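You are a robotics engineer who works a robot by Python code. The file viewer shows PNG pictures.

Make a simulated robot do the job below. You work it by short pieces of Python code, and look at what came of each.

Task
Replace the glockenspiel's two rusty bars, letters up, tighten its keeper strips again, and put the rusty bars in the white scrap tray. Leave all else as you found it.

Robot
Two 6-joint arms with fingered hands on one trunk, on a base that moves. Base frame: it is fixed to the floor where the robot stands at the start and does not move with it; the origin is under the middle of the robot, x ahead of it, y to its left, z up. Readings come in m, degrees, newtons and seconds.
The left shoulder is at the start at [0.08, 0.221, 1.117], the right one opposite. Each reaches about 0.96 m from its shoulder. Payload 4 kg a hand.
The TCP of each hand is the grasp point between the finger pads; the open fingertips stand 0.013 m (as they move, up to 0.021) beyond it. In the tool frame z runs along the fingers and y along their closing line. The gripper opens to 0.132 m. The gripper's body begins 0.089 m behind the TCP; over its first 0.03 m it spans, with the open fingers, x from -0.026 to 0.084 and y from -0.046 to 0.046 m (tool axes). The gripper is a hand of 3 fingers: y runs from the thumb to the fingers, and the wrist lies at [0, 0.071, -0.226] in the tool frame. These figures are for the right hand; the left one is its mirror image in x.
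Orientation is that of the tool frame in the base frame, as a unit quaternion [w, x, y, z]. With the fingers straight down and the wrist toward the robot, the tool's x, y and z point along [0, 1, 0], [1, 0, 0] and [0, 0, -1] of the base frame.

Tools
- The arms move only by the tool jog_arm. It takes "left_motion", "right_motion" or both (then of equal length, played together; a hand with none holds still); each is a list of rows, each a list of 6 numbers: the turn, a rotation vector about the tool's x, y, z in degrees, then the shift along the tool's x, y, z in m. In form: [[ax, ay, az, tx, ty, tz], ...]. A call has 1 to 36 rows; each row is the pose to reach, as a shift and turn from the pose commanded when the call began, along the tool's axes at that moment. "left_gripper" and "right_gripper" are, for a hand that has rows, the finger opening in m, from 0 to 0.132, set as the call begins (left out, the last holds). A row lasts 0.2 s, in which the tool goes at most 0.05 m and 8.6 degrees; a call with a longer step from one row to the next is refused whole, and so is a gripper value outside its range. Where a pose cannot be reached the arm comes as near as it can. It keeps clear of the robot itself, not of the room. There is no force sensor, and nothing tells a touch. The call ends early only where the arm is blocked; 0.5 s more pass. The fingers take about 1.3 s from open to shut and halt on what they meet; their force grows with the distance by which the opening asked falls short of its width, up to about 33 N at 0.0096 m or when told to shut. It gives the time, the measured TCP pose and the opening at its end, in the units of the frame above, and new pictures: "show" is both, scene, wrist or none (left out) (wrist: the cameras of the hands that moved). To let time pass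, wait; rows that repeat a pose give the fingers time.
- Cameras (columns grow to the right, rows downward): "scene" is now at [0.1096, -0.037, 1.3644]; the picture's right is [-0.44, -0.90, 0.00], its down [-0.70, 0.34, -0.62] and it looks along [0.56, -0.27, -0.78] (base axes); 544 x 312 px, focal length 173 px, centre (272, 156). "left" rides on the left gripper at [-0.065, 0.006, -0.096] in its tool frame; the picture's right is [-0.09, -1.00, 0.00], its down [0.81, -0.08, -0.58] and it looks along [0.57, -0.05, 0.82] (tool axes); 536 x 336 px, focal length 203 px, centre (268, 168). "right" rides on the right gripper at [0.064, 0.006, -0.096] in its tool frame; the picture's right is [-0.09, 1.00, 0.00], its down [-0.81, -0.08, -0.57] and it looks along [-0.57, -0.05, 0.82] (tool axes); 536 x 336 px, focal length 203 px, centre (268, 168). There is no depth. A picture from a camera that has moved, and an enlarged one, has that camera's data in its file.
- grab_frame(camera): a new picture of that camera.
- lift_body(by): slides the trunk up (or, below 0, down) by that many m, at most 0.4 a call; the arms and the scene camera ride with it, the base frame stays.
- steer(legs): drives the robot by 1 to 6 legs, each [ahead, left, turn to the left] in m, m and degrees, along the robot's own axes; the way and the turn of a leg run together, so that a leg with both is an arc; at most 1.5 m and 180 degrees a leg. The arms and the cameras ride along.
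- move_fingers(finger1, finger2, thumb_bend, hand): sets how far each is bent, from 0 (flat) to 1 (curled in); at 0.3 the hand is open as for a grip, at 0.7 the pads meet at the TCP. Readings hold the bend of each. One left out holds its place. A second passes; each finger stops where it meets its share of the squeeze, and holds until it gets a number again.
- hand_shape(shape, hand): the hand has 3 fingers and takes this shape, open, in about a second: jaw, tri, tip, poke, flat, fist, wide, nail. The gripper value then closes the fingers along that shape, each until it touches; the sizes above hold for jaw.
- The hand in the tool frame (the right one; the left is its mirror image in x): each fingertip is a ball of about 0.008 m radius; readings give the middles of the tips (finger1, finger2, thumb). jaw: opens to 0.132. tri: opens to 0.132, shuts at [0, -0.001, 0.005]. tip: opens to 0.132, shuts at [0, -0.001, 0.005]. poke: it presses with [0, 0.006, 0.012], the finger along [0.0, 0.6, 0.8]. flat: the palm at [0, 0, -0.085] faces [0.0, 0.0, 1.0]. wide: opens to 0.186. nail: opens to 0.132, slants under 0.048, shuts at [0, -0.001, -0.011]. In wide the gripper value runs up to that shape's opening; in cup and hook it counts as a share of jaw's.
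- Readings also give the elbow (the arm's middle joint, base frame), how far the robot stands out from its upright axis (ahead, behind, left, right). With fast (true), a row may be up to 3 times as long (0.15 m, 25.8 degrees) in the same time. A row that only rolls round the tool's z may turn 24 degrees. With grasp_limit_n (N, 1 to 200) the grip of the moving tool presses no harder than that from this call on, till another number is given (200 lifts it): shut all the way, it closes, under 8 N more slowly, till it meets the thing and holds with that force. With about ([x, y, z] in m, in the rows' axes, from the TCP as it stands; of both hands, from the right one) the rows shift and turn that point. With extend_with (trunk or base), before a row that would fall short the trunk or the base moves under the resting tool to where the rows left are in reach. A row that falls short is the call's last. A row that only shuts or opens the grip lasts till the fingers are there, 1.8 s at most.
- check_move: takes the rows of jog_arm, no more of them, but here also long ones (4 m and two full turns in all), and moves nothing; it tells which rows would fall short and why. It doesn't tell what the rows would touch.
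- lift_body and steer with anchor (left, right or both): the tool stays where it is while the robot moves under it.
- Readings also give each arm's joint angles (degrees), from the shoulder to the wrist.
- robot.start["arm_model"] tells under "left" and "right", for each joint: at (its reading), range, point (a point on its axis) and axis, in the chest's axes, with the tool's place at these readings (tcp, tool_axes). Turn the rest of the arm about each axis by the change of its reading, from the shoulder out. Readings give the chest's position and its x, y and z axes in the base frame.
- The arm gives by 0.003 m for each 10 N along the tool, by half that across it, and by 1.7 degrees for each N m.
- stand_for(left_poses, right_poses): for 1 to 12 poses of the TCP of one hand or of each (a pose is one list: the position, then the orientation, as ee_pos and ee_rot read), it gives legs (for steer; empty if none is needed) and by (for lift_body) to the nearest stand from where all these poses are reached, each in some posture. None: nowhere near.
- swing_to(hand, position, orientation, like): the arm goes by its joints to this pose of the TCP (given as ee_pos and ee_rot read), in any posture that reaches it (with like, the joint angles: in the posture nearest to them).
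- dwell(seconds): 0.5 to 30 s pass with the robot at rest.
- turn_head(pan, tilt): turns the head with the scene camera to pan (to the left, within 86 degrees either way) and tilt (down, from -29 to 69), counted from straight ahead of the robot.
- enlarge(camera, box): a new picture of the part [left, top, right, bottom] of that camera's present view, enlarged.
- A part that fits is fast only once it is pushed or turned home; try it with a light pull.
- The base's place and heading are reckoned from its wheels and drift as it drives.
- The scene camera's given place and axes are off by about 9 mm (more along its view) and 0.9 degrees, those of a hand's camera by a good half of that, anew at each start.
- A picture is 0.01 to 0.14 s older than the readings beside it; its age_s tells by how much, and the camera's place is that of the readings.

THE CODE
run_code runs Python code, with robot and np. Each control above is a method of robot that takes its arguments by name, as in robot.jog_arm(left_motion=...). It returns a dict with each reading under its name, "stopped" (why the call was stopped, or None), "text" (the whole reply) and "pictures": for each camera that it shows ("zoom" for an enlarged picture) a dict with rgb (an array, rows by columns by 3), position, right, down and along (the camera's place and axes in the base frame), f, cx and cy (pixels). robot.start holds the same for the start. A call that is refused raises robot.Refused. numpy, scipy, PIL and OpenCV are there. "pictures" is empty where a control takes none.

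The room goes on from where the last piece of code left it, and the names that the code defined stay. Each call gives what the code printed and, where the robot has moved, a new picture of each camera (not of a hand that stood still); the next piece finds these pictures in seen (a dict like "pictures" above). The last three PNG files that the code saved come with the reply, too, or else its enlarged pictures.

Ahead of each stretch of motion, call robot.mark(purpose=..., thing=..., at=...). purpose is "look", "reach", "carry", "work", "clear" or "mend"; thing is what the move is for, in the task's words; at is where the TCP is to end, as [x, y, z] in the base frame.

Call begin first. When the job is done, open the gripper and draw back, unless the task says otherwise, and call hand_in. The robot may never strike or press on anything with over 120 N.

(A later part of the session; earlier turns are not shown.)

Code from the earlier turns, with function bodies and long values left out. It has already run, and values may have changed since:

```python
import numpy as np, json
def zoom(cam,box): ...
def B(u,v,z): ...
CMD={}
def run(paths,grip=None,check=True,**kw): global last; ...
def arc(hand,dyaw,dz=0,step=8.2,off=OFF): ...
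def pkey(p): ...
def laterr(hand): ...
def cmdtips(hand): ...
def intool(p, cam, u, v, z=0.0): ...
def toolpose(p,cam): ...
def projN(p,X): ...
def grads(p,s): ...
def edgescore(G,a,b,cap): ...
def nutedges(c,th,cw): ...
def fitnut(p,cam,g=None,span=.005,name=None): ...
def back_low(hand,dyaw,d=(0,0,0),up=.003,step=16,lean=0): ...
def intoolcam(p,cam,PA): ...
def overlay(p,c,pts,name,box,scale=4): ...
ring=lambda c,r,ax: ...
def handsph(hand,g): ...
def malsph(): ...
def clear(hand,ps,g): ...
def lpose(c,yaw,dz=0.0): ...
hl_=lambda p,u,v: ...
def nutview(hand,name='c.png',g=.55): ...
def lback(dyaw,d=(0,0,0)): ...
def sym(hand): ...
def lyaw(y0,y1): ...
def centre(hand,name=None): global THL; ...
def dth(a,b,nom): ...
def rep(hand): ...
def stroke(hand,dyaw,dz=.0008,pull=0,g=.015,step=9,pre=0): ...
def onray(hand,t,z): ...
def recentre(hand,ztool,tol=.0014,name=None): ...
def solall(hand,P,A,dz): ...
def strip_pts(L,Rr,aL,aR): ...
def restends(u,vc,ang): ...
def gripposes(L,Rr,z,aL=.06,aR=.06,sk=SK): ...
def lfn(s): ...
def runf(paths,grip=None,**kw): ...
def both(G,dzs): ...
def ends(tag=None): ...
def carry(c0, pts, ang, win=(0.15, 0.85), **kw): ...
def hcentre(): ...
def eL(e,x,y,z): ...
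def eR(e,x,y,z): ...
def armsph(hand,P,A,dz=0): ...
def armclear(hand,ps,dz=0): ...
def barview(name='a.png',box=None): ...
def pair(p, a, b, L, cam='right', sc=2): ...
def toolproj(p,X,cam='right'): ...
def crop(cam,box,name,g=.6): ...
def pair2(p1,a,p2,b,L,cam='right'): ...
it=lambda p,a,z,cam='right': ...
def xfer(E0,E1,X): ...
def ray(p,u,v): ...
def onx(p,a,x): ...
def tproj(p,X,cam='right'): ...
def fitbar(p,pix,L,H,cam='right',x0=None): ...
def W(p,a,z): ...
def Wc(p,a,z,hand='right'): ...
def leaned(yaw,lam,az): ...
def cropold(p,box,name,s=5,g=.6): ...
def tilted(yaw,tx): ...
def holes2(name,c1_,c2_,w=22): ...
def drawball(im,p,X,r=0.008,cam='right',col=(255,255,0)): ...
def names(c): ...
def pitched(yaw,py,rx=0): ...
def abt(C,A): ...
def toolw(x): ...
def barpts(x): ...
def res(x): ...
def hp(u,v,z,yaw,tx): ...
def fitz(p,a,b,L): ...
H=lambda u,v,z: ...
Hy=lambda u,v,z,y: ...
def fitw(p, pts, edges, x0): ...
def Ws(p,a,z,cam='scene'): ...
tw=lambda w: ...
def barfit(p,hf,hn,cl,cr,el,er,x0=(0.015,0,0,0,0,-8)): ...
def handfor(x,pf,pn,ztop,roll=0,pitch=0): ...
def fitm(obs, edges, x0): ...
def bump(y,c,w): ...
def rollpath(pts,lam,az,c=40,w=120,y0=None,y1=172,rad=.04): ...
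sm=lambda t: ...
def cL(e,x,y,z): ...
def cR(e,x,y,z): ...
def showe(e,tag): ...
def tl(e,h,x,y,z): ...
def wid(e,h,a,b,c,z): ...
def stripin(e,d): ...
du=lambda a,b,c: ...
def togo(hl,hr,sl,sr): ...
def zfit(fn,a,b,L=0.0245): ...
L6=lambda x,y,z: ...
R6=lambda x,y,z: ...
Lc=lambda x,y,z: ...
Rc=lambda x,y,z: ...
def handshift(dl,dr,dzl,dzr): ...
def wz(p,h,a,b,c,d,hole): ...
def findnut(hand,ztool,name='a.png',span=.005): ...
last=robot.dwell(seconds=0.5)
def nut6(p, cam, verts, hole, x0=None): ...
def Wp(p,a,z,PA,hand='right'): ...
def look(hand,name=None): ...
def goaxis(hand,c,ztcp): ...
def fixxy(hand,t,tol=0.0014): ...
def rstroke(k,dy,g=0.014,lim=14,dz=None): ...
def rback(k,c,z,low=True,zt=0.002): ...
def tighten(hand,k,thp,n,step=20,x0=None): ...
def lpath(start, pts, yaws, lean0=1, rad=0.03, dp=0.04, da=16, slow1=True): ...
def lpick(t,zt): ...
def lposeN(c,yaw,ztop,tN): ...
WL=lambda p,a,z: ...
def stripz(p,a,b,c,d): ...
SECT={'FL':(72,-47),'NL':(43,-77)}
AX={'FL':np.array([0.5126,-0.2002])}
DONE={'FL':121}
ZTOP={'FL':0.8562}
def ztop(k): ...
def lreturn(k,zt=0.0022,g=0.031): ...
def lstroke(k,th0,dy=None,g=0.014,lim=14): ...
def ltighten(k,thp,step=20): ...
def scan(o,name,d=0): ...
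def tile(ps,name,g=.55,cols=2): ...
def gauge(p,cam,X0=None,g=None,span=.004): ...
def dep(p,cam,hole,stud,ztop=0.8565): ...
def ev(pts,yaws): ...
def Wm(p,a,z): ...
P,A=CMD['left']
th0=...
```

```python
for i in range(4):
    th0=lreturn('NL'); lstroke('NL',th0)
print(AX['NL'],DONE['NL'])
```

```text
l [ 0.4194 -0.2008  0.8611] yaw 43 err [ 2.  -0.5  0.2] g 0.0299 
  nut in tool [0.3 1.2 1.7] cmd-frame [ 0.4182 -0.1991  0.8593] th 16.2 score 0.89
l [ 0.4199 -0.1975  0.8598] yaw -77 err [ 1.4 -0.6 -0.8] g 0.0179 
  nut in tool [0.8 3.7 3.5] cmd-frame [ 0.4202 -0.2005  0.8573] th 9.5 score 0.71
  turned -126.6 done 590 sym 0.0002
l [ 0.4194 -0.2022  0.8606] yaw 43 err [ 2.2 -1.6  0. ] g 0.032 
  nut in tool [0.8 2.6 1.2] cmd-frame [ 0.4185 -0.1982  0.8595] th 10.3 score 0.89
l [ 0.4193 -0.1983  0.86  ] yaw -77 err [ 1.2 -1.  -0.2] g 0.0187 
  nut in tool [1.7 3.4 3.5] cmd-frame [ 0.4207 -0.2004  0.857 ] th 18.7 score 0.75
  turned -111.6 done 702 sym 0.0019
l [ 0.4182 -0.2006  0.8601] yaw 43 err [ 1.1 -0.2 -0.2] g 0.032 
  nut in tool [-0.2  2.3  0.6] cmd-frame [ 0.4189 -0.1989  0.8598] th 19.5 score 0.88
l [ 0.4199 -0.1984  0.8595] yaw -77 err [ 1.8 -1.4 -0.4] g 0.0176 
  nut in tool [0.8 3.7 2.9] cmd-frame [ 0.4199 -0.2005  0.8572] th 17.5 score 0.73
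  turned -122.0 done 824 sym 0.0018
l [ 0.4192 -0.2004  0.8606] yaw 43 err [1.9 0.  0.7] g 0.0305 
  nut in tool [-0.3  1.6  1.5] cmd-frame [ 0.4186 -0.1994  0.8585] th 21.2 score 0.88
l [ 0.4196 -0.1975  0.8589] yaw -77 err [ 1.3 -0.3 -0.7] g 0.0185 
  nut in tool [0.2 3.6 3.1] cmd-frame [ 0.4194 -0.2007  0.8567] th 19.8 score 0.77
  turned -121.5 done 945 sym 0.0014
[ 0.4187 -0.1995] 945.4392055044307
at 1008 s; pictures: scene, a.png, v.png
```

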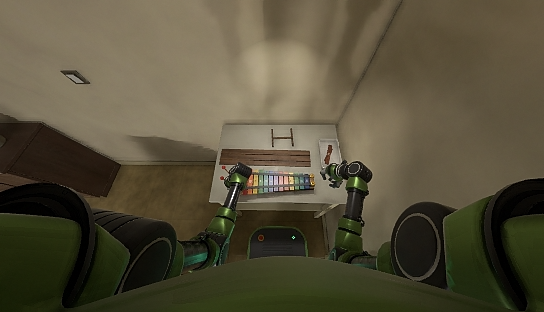

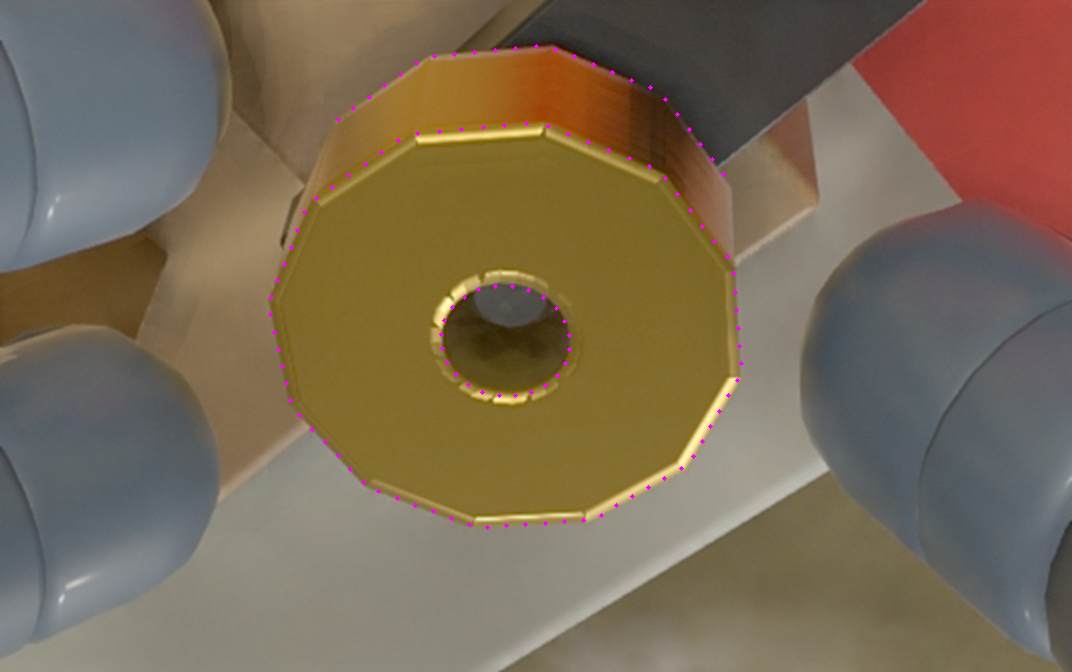

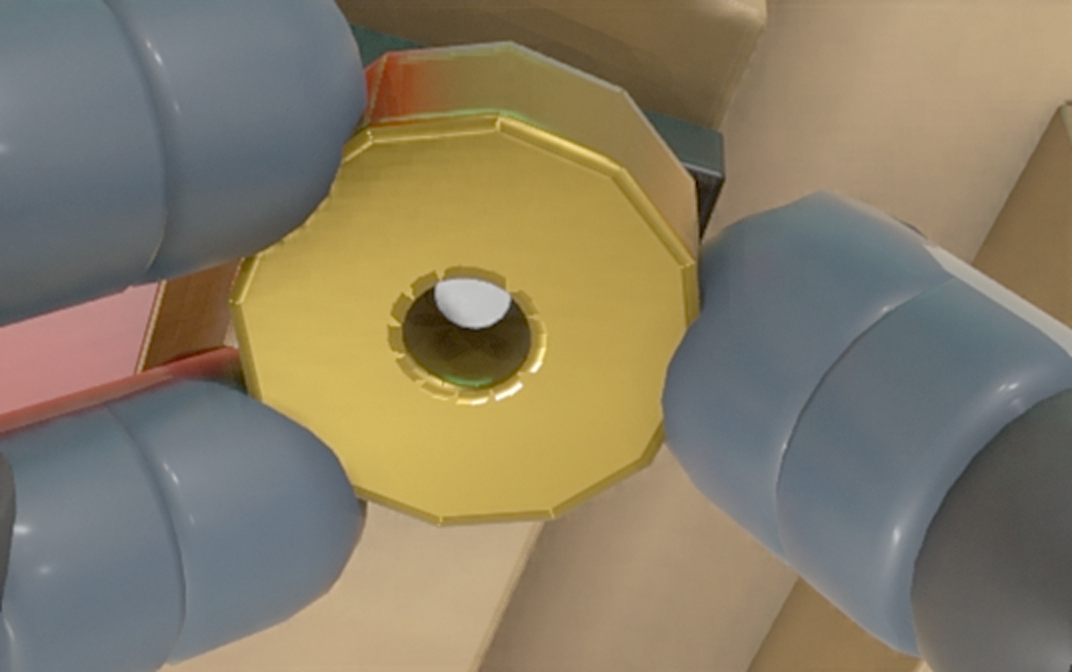

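```python
ZTOP['NL']=0.8565
for i in range(3):
    th0=lreturn('NL'); lstroke('NL',th0)
print(AX['NL'],DONE['NL'],last['left_fingertips'])
gauge(zoom('left',[218,115,322,180]),'left')
```

```text
l [ 0.4185 -0.2009  0.8595] yaw 43 err [ 1.2 -0.  -0.6] g 0.0313 
  nut in tool [0.5 2.4 0.8] cmd-frame [ 0.4187 -0.1988  0.8594] th 20.3 score 0.88
l [ 0.4205 -0.1994  0.8587] yaw -77 err [ 2.2 -1.9 -1. ] g 0.0185 
  nut in tool [1.4 2.9 3.2] cmd-frame [ 0.4205 -0.2002  0.8568] th 25.0 score 0.72
  turned -115.3 done 1061 sym 0.0017
l [ 0.418  -0.2012  0.8604] yaw 43 err [ 0.8 -0.5  0.6] g 0.0295 
  nut in tool [0.6 2.9 2.3] cmd-frame [ 0.419  -0.1981  0.8576] th 26.4 score 0.84
l [ 0.4192 -0.1978  0.858 ] yaw -77 err [ 1.  -0.4 -1.4] g 0.0187 
  nut in tool [1.2 3.5 3.3] cmd-frame [ 0.4203 -0.2006  0.8564] th 23.7 score 0.73
  turned -122.7 done 1183 sym 0.0015
l [ 0.4189 -0.1993  0.859 ] yaw 43 err [ 1.4  1.1 -0.4] g 0.03 
  nut in tool [0.1 0.6 1. ] cmd-frame [ 0.4178 -0.1998  0.8584] th 24.1 score 0.89
l [ 0.4222 -0.1977  0.8576] yaw -77 err [ 3.7 -0.6 -1.5] g 0.0188 
  nut in tool [0.1 3.  3.2] cmd-frame [ 0.4194 -0.2001  0.856 ] th 29.4 score 0.77
  turned -114.6 done 1298 sym 0.0030
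[ 0.4184 -0.1997] 1298.0738933097834 [[-0.0125, 0.0173, 0.0054], [0.0127, 0.0143, 0.0039], [0.0006, -0.0158, 0.0034]]
depth 2.37 (free r 2.26 -> 2.87) view 31.8 deg, side -0.12, th 29.6, score 0.77, top [ 0.4221 -0.2009  0.8547]
at 1031 s; pictures: scene, a.png, v.png
```

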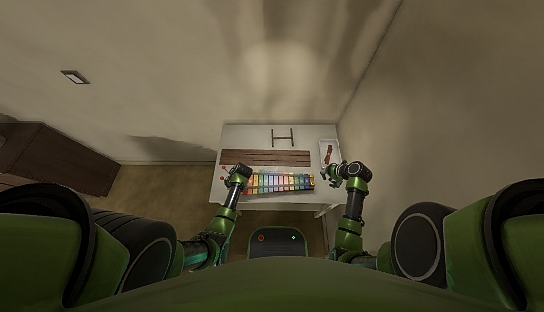

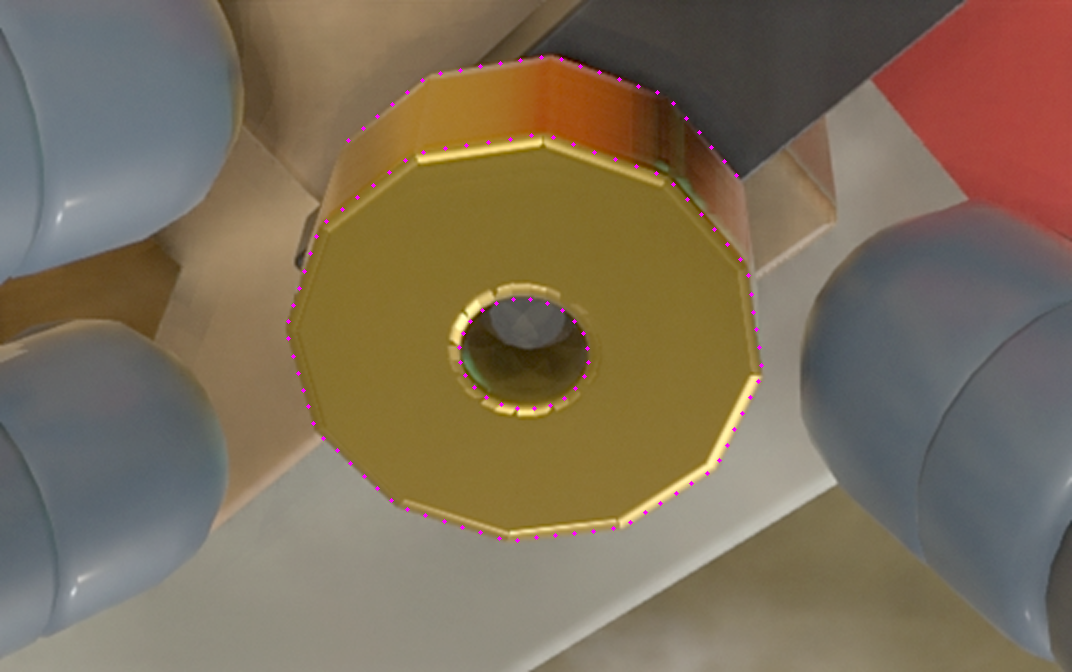

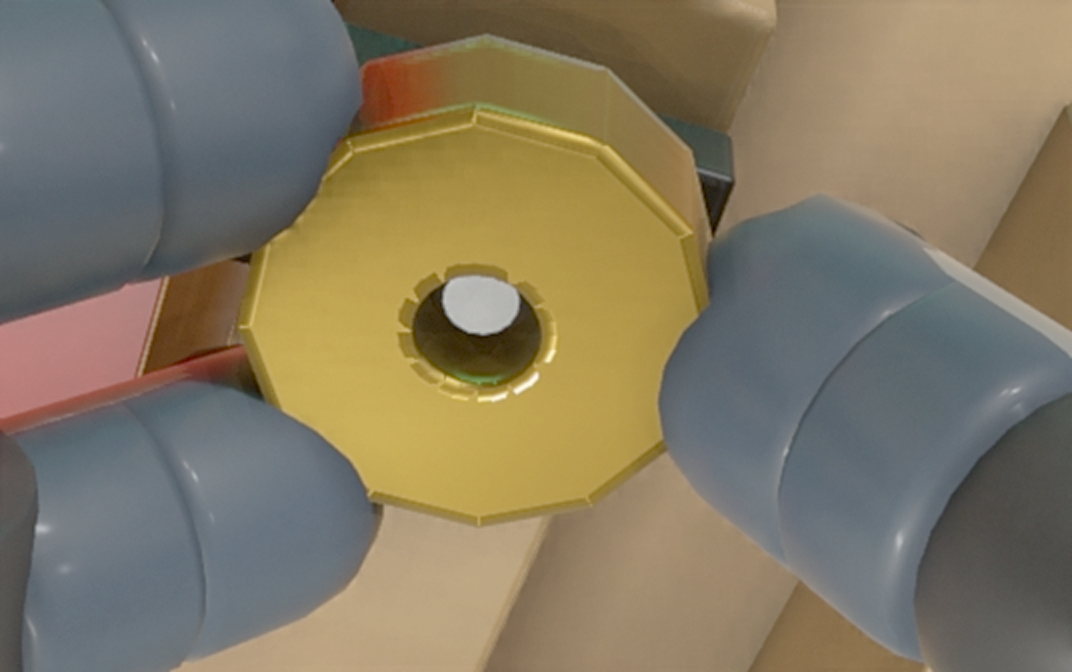

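```python
th0=lreturn('NL',zt=0.0028)
th1=lstroke('NL',th0,dy=-80,g=0.011,lim=26)
print(last['left_fingertips'])
gauge(zoom('left',[218,115,322,180]),'left')
```

```text
l [ 0.4177 -0.2007  0.8592] yaw 43 err [ 0.8  0.3 -0.5] g 0.0307 
  nut in tool [0.1 2.2 2. ] cmd-frame [ 0.4185 -0.1993  0.8578] th 28.0 score 0.88
l [ 0.4187 -0.198   0.8588] yaw -37 err [ 1.9  0.4 -0.7] g 0.0161 
  nut in tool [-0.1  3.2  1.9] cmd-frame [ 0.4194 -0.2005  0.8578] th 11.4 score 0.67
  turned -76.6 done 1375 sym 0.0028
[[-0.0121, 0.0156, 0.0044], [0.012, 0.0128, 0.0052], [-0.0006, -0.0153, 0.0025]]
depth 2.75 (free r 2.19 -> 3.13) view 32.0 deg, side -0.05, th 10.5, score 0.67, top [ 0.4201 -0.1995  0.8558]
at 1038 s; pictures: scene, left, a.png, v.png
```

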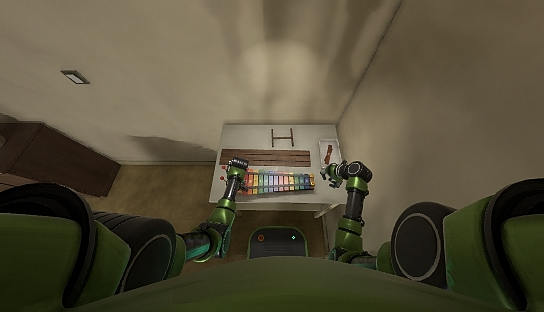

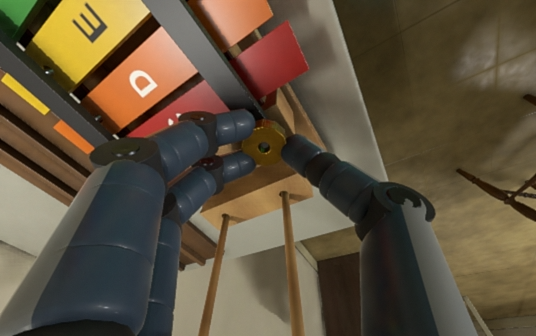

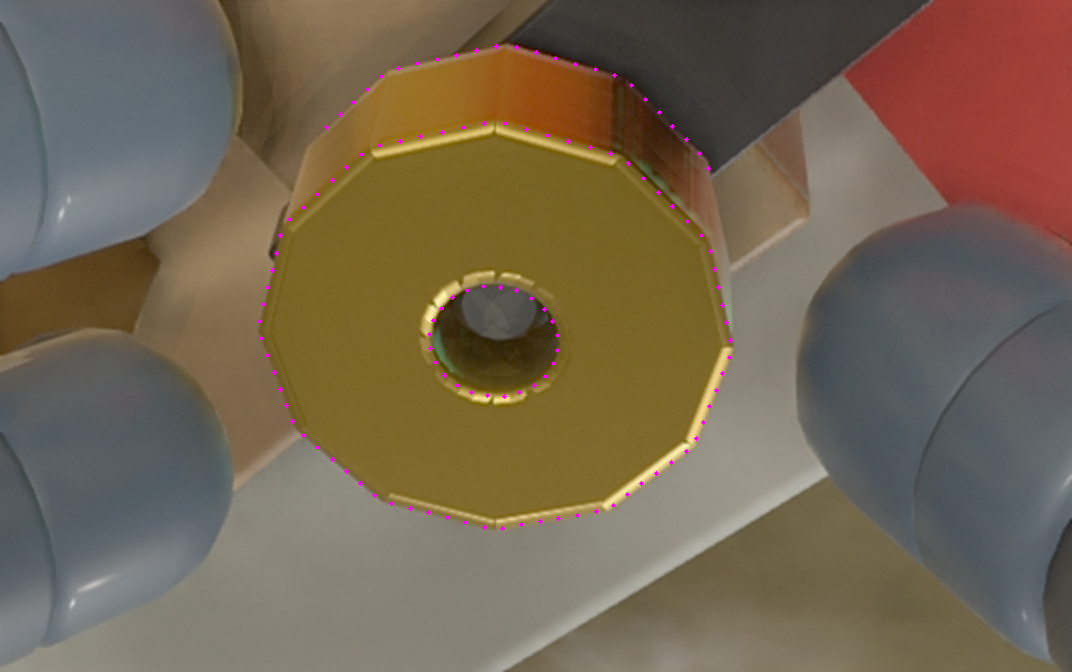

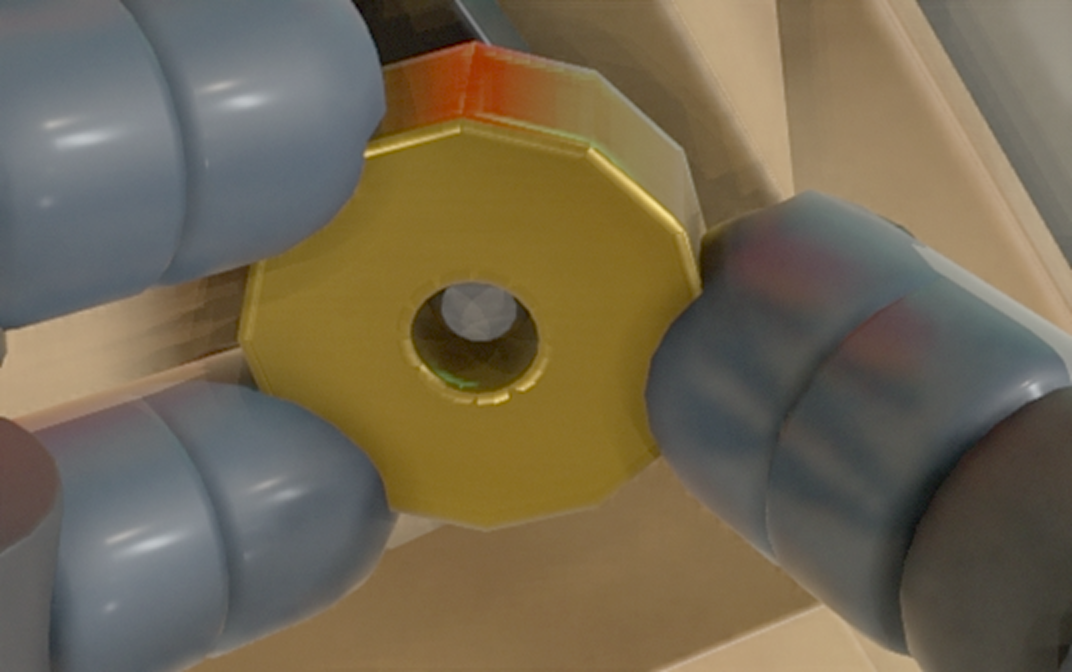

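```python
th1,st=ltighten('NL',th1,20); print(st,last['left_fingertips'])
gauge(zoom('left',[218,115,322,180]),'left')
```

```text
l [ 0.4194 -0.1978  0.8588] yaw -57 err [ 2.1  0.1 -0.7] g 0.0153 
  nut in tool [-0.2  3.5  1.6] cmd-frame [ 0.4191 -0.201   0.858 ] th 20.8 score 0.68
  nut turned -20.6 done 1395 sym 0.0019
l [ 0.4192 -0.1982  0.8587] yaw -77 err [ 1.3 -0.5 -0.8] g 0.0159 
  nut in tool [0.9 2.9 4. ] cmd-frame [ 0.4197 -0.2005  0.8557] th 0.6 score 0.70
  nut turned -20.2 done 1416 sym 0.0028
False [[-0.0121, 0.0156, 0.0044], [0.012, 0.0128, 0.0043], [-0.0001, -0.016, 0.0032]]
depth 2.06 (free r 2.23 -> 2.51) view 31.8 deg, side -0.05, th 0.6, score 0.70, top [ 0.4221 -0.2006  0.8549]
at 1040 s; pictures: scene, left, v.png, a.png
```

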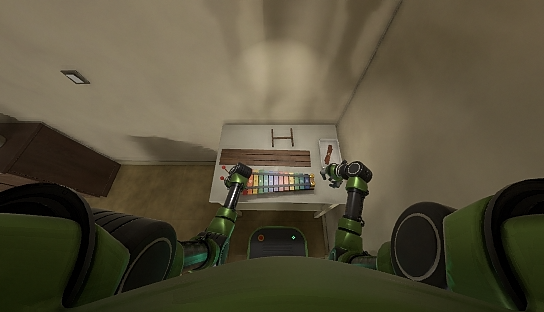

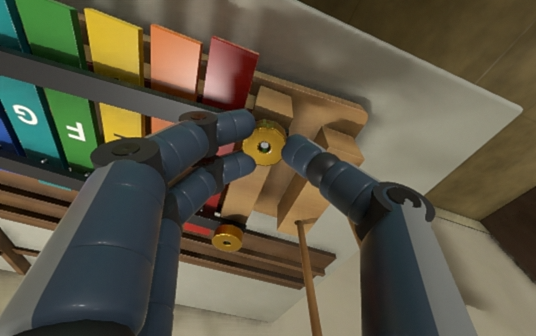

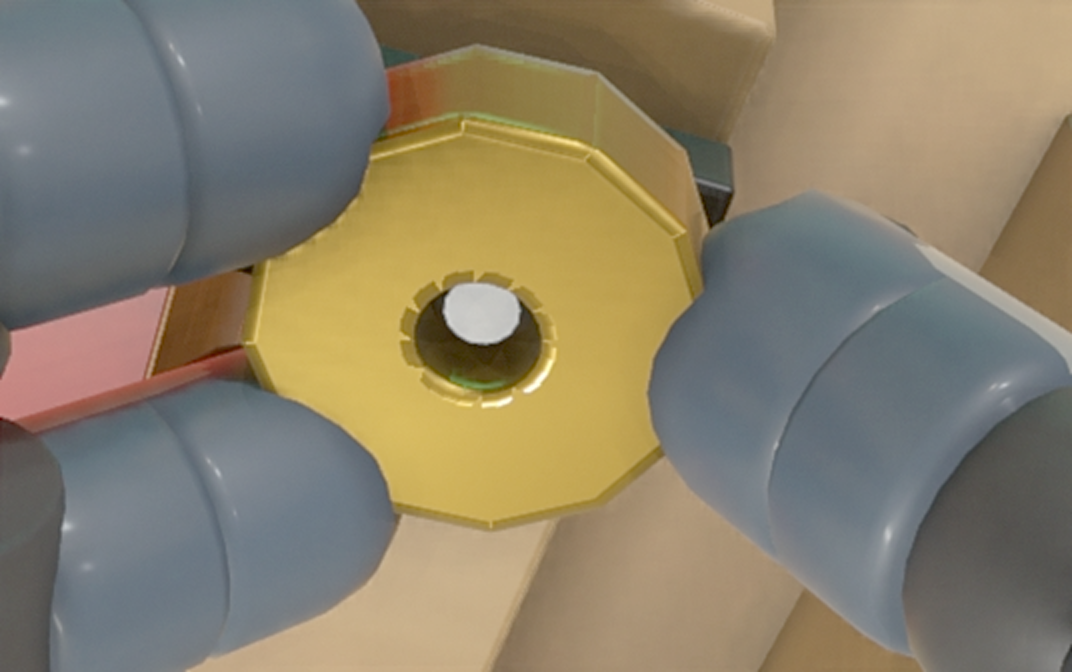

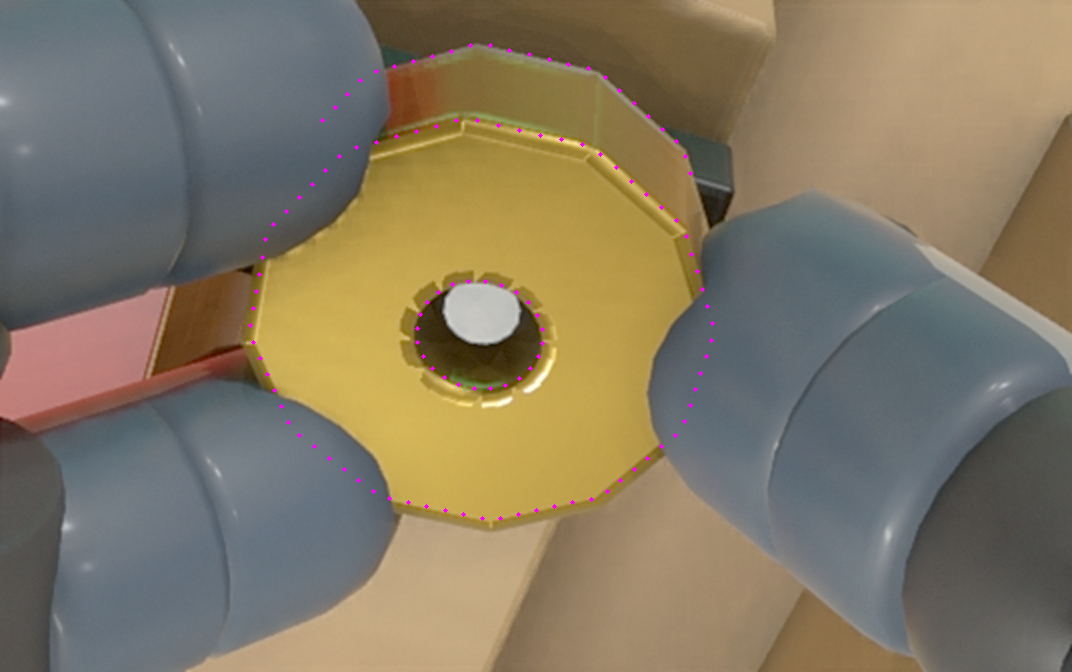

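```python
thb=th1
th0=lreturn('NL',zt=0.0024,g=0.034); print('moved on return',dth(thb,th0,0))
th1=lstroke('NL',th0,dy=-25,g=0.011,lim=28)
```

```text
l [ 0.4169 -0.202   0.8579] yaw 43 err [-0.2 -0.8 -1.1] g 0.0332 
  nut in tool [0.  2.5 0.6] cmd-frame [ 0.4189 -0.1994  0.8585] th 1.2 score 0.88
moved on return 0.5476174389602058
l [ 0.4167 -0.1997  0.8568] yaw 18 err [ 0.   0.7 -2.1] g 0.0182 
  nut in tool [-0.1  3.5  1.2] cmd-frame [ 0.42   -0.1993  0.8579] th 3.2 score 0.68
  turned -28.0 done 1443 sym 0.0022
at 1045 s; pictures: scene, left, a.png, v.png
```

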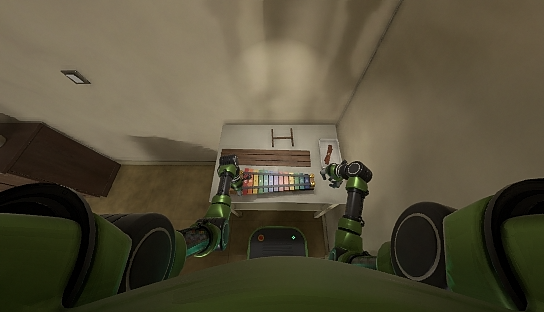

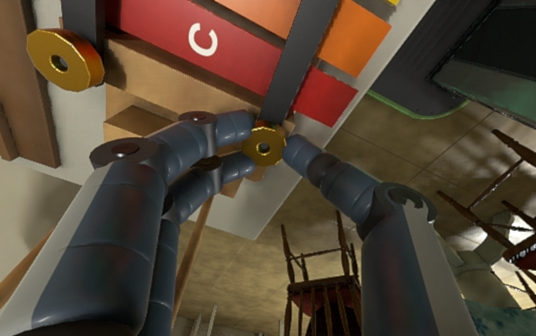

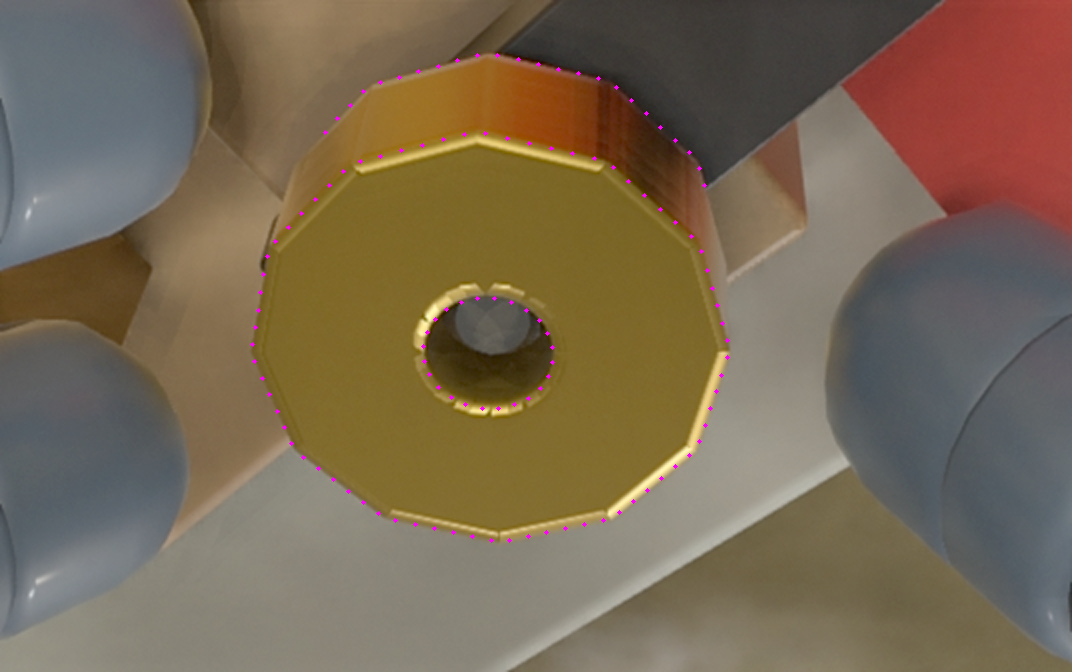

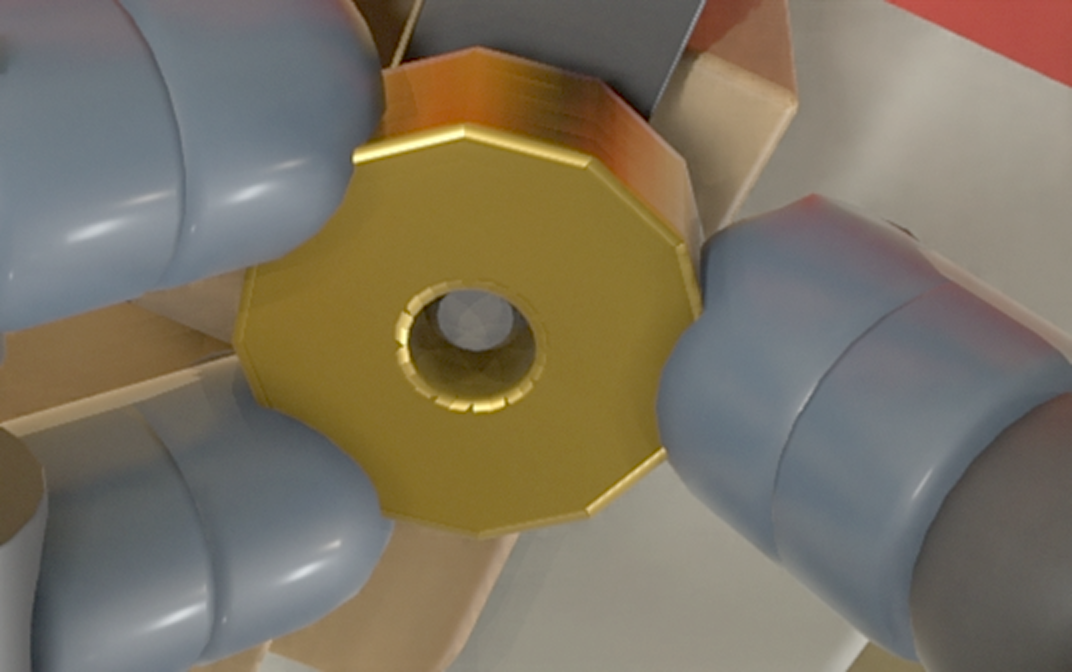

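```python
SECT['NL']=(43,-62.5)
th1,st=ltighten('NL',th1,20); print(st,last['left_fingertips'])
gauge(zoom('left',[218,115,322,180]),'left')
```

```text
l [ 0.4176 -0.2007  0.8578] yaw -2 err [ 1.1 -1.  -1.1] g 0.0183 
  nut in tool [-0.2  3.4  1. ] cmd-frame [ 0.42   -0.2     0.8581] th 14.3 score 0.66
  nut turned -18.9 done 1462 sym 0.0022
l [ 0.4181 -0.1966  0.8573] yaw -22 err [ 1.4  2.4 -1.6] g 0.0178 
  nut in tool [-1.4  3.2  1.1] cmd-frame [ 0.4192 -0.2015  0.8579] th 2.4 score 0.68
  nut turned -11.8 done 1474 sym 0.0040
l [ 0.4195 -0.1969  0.8573] yaw -42 err [ 2.4  1.5 -1.6] g 0.0175 
  nut in tool [-2.6  3.5  1.3] cmd-frame [ 0.4179 -0.2027  0.8577] th 22.3 score 0.69
  nut turned -10.1 done 1484 sym 0.0070
l [ 0.4235 -0.1964  0.8579] yaw -62 err [ 5.9  1.6 -1. ] g 0.0174 
  nut in tool [-3.7  3.5  0.6] cmd-frame [ 0.416  -0.2029  0.8583] th 8.0 score 0.67
  nut turned -14.3 done 1499 sym 0.0070
True [[-0.0121, 0.0182, 0.0053], [0.0121, 0.0112, 0.0036], [0.0, -0.0144, 0.0033]]
depth 2.55 (free r 2.14 -> 2.83) view 31.1 deg, side 0.03, th 7.2, score 0.67, top [ 0.4201 -0.2009  0.8575]
at 1050 s; pictures: scene, left, v.png, a.png
```

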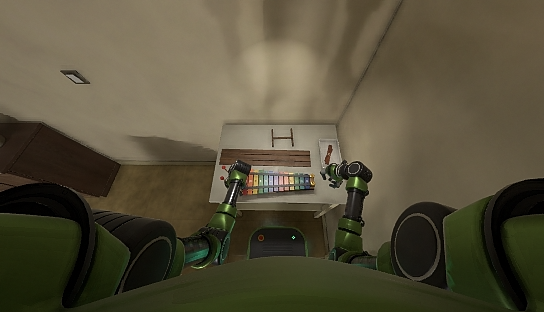

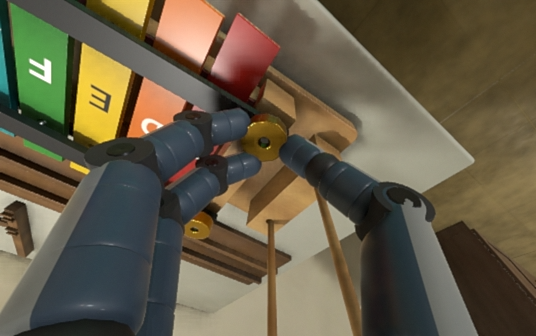

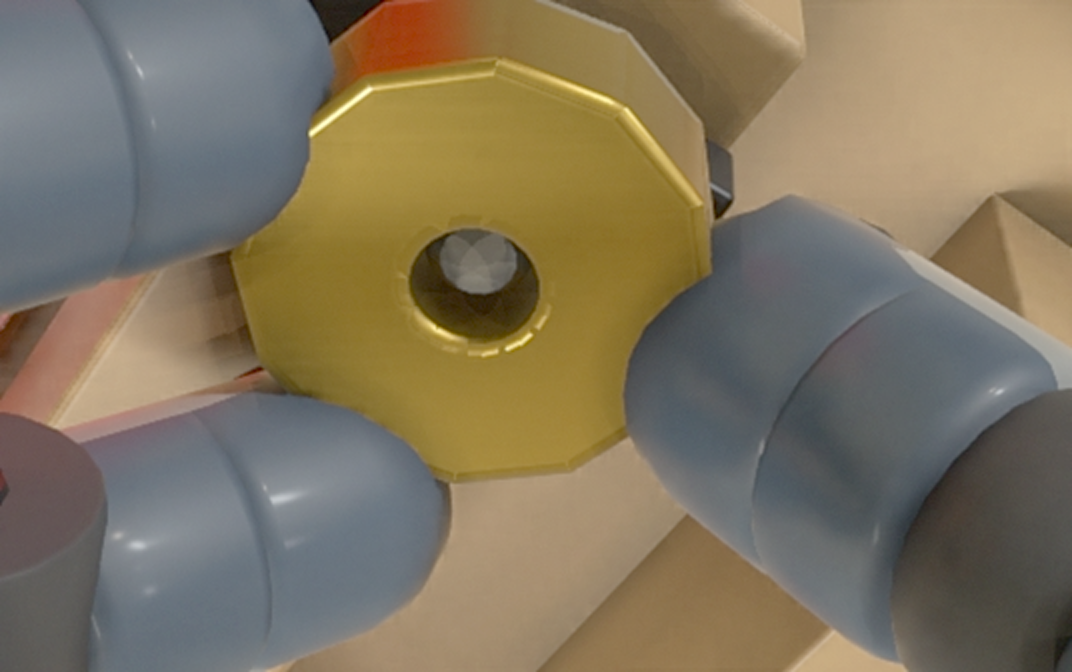

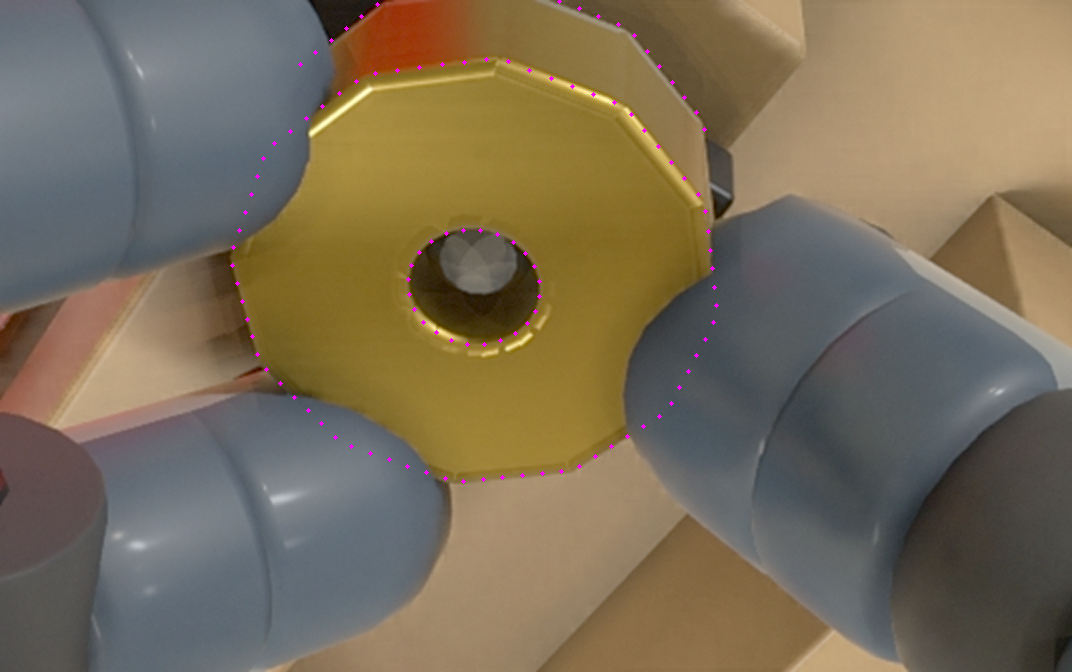

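```python
thb=th1; SECT['NL']=(25,-56)
th0=lreturn('NL',zt=0.0024,g=0.035); print('moved on return',dth(thb,th0,0))
```

```text
l [ 0.4174 -0.2005  0.8583] yaw 25 err [ 0.6  0.  -0.6] g 0.0351 
  nut in tool [-0.   1.8  1.6] cmd-frame [ 0.4185 -0.1997  0.8574] th 8.3 score 0.86
moved on return 0.2738964840945499
at 1053 s; pictures: scene, left, v.png, a.png
```

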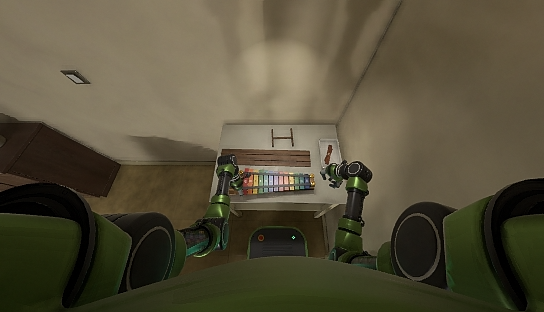

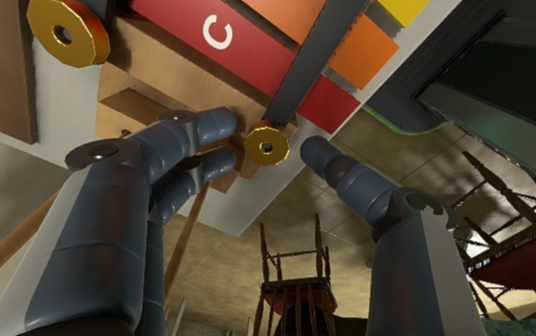

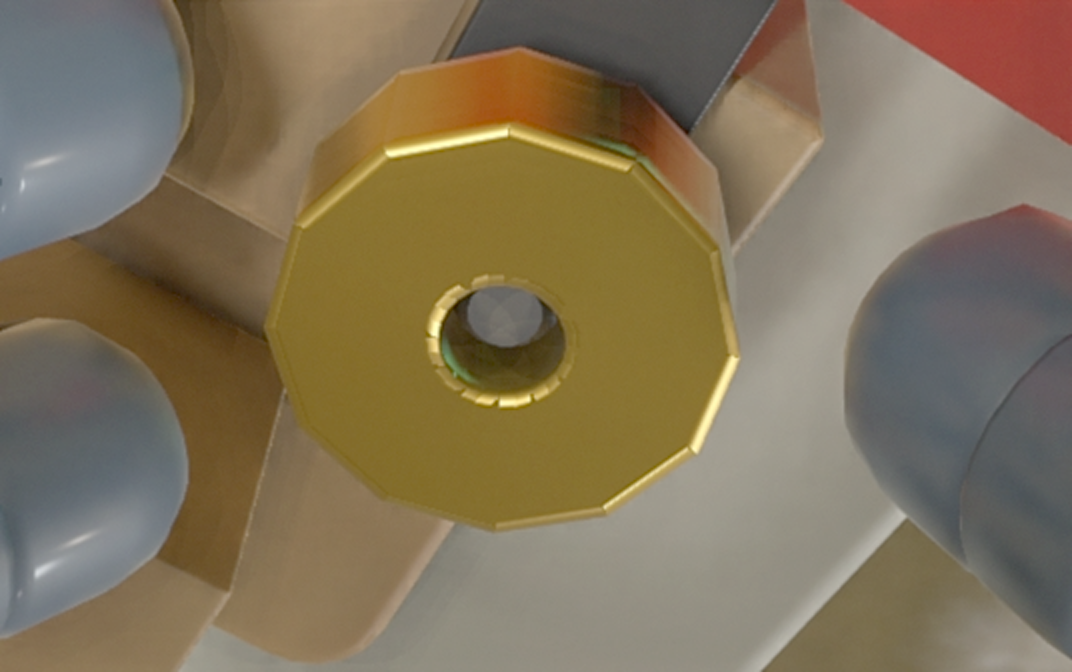

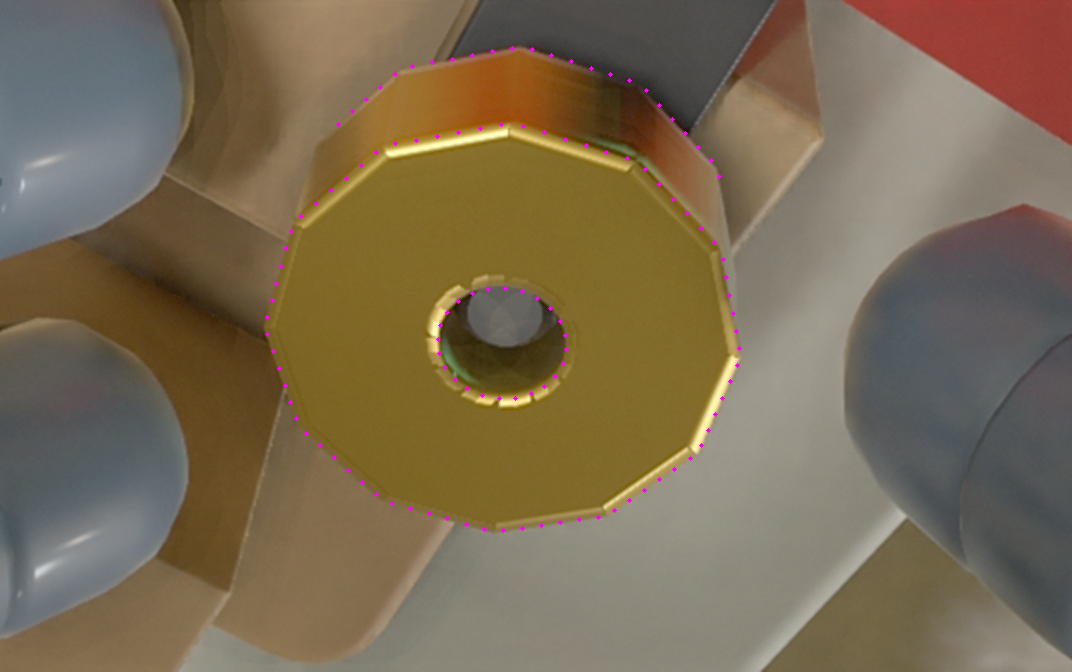

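```python
run({'left':[CMD['left']]*2+arc('left',-20,0,8.5)},{'left':0.011},grasp_limit_n=30)
t,th1,sc=look('left','a.png'); m=dth(th0,th1,-10); DONE['NL']-=m; print('turned',m,DONE['NL'],sym('left'))
if m<-6:
    th1,st=ltighten('NL',th1,20); print(st)
print(last['left_fingertips'])
gauge(zoom('left',[218,115,322,180]),'left')
```

```text
l [ 0.4159 -0.2004  0.8575] yaw 5 err [-0.7 -0.5 -1.4] g 0.0187 
  nut in tool [-0.2  3.1  1.1] cmd-frame [ 0.4198 -0.1998  0.858 ] th 26.6 score 0.66
turned -11.657755205870473 1510.326396562976 0.002199999999999999
l [ 0.4187 -0.1986  0.857 ] yaw -14 err [ 2.   0.6 -1.9] g 0.0187 
  nut in tool [-0.5  3.4  1.4] cmd-frame [ 0.4199 -0.2005  0.8577] th 13.7 score 0.65
  nut turned -12.9 done 1523 sym 0.0040
l [ 0.4206 -0.196   0.8575] yaw -35 err [ 3.6  2.5 -1.4] g 0.0174 
  nut in tool [-3.7  3.3  1.9] cmd-frame [ 0.4177 -0.2034  0.857 ] th 15.6 score 0.59
  nut turned 1.8 done 1521 sym 0.0108
True
[[-0.0118, 0.0182, 0.005], [0.0124, 0.0074, 0.0018], [-0.0002, -0.0145, 0.0026]]
depth 2.41 (free r 2.12 -> 2.66) view 30.4 deg, side -0.08, th 15.5, score 0.59, top [ 0.4209 -0.2     0.8563]
at 1057 s; pictures: scene, left, v.png, a.png
```

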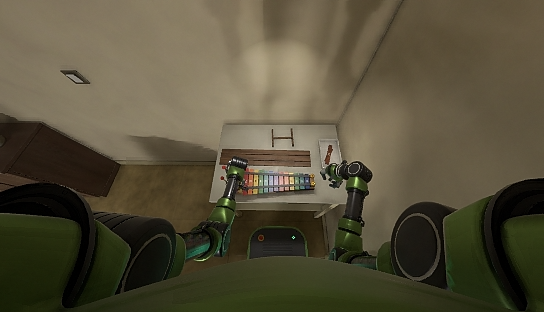

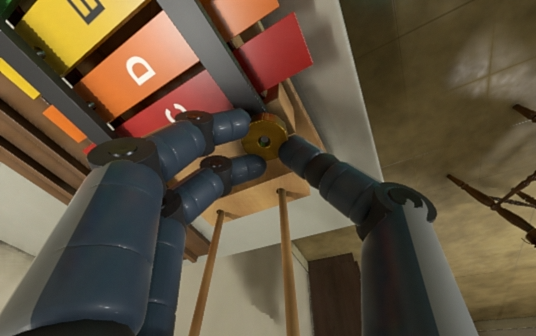

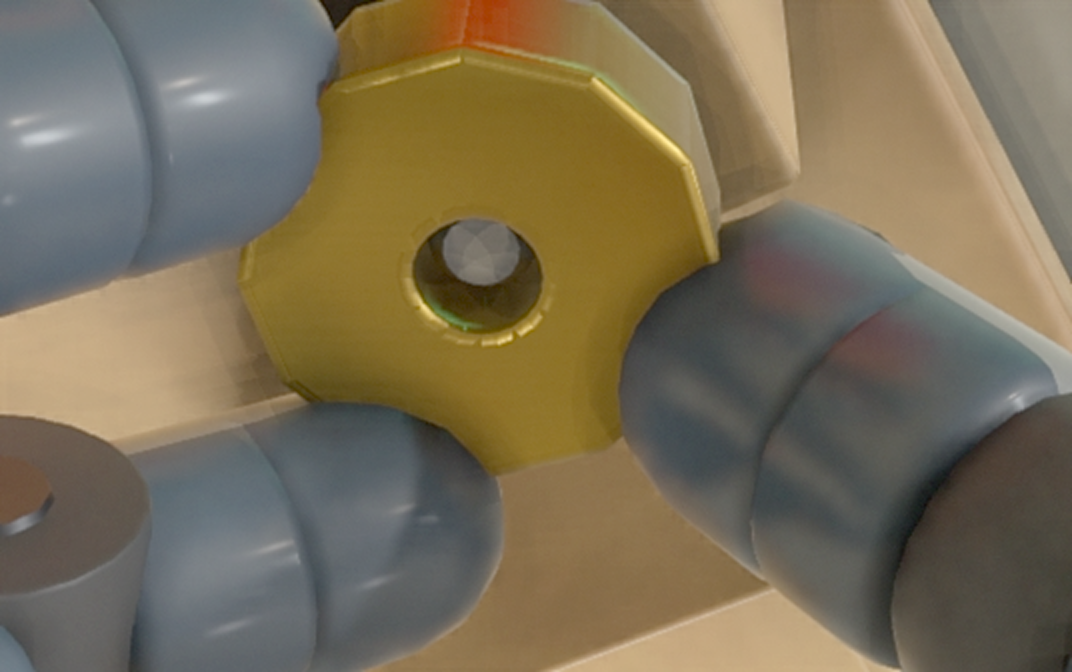

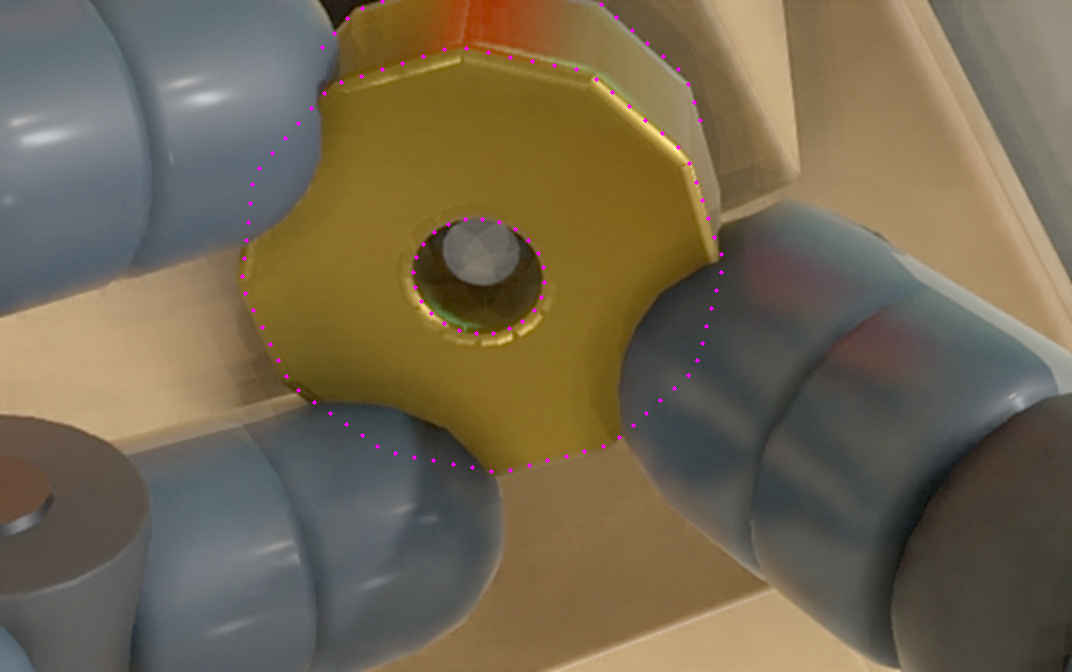

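```python
thb=th1; SECT['NL']=(15,-56)
th0=lreturn('NL',zt=0.0018,g=0.035); print('moved on return',dth(thb,th0,0))
run({'left':[CMD['left']]*2+arc('left',-25,0,8.5)},{'left':0.011},grasp_limit_n=30)
t,th1,sc=look('left','a.png'); m=dth(th0,th1,-10); DONE['NL']-=m; print('turned',m,DONE['NL'],sym('left'))
print(last['left_fingertips'])
```

```text
l [ 0.419  -0.2004  0.8566] yaw 15 err [ 2.4  0.1 -1.7] g 0.0355 
  nut in tool [-0.4  2.5  1.4] cmd-frame [ 0.4191 -0.2001  0.857 ] th 14.0 score 0.83
moved on return -1.555375118676853
l [ 0.4176 -0.1979  0.8575] yaw -9 err [ 1.   1.7 -0.8] g 0.02 
  nut in tool [-1.2  3.7  1.1] cmd-frame [ 0.42   -0.2014  0.8574] th 11.6 score 0.66
turned -2.4491136383293366 1523.815812283725 0.004300000000000002
[[-0.0117, 0.0164, 0.0035], [0.0118, 0.0121, 0.003], [0.0003, -0.0149, 0.0023]]
at 1061 s; pictures: scene, left, v.png, a.png
```

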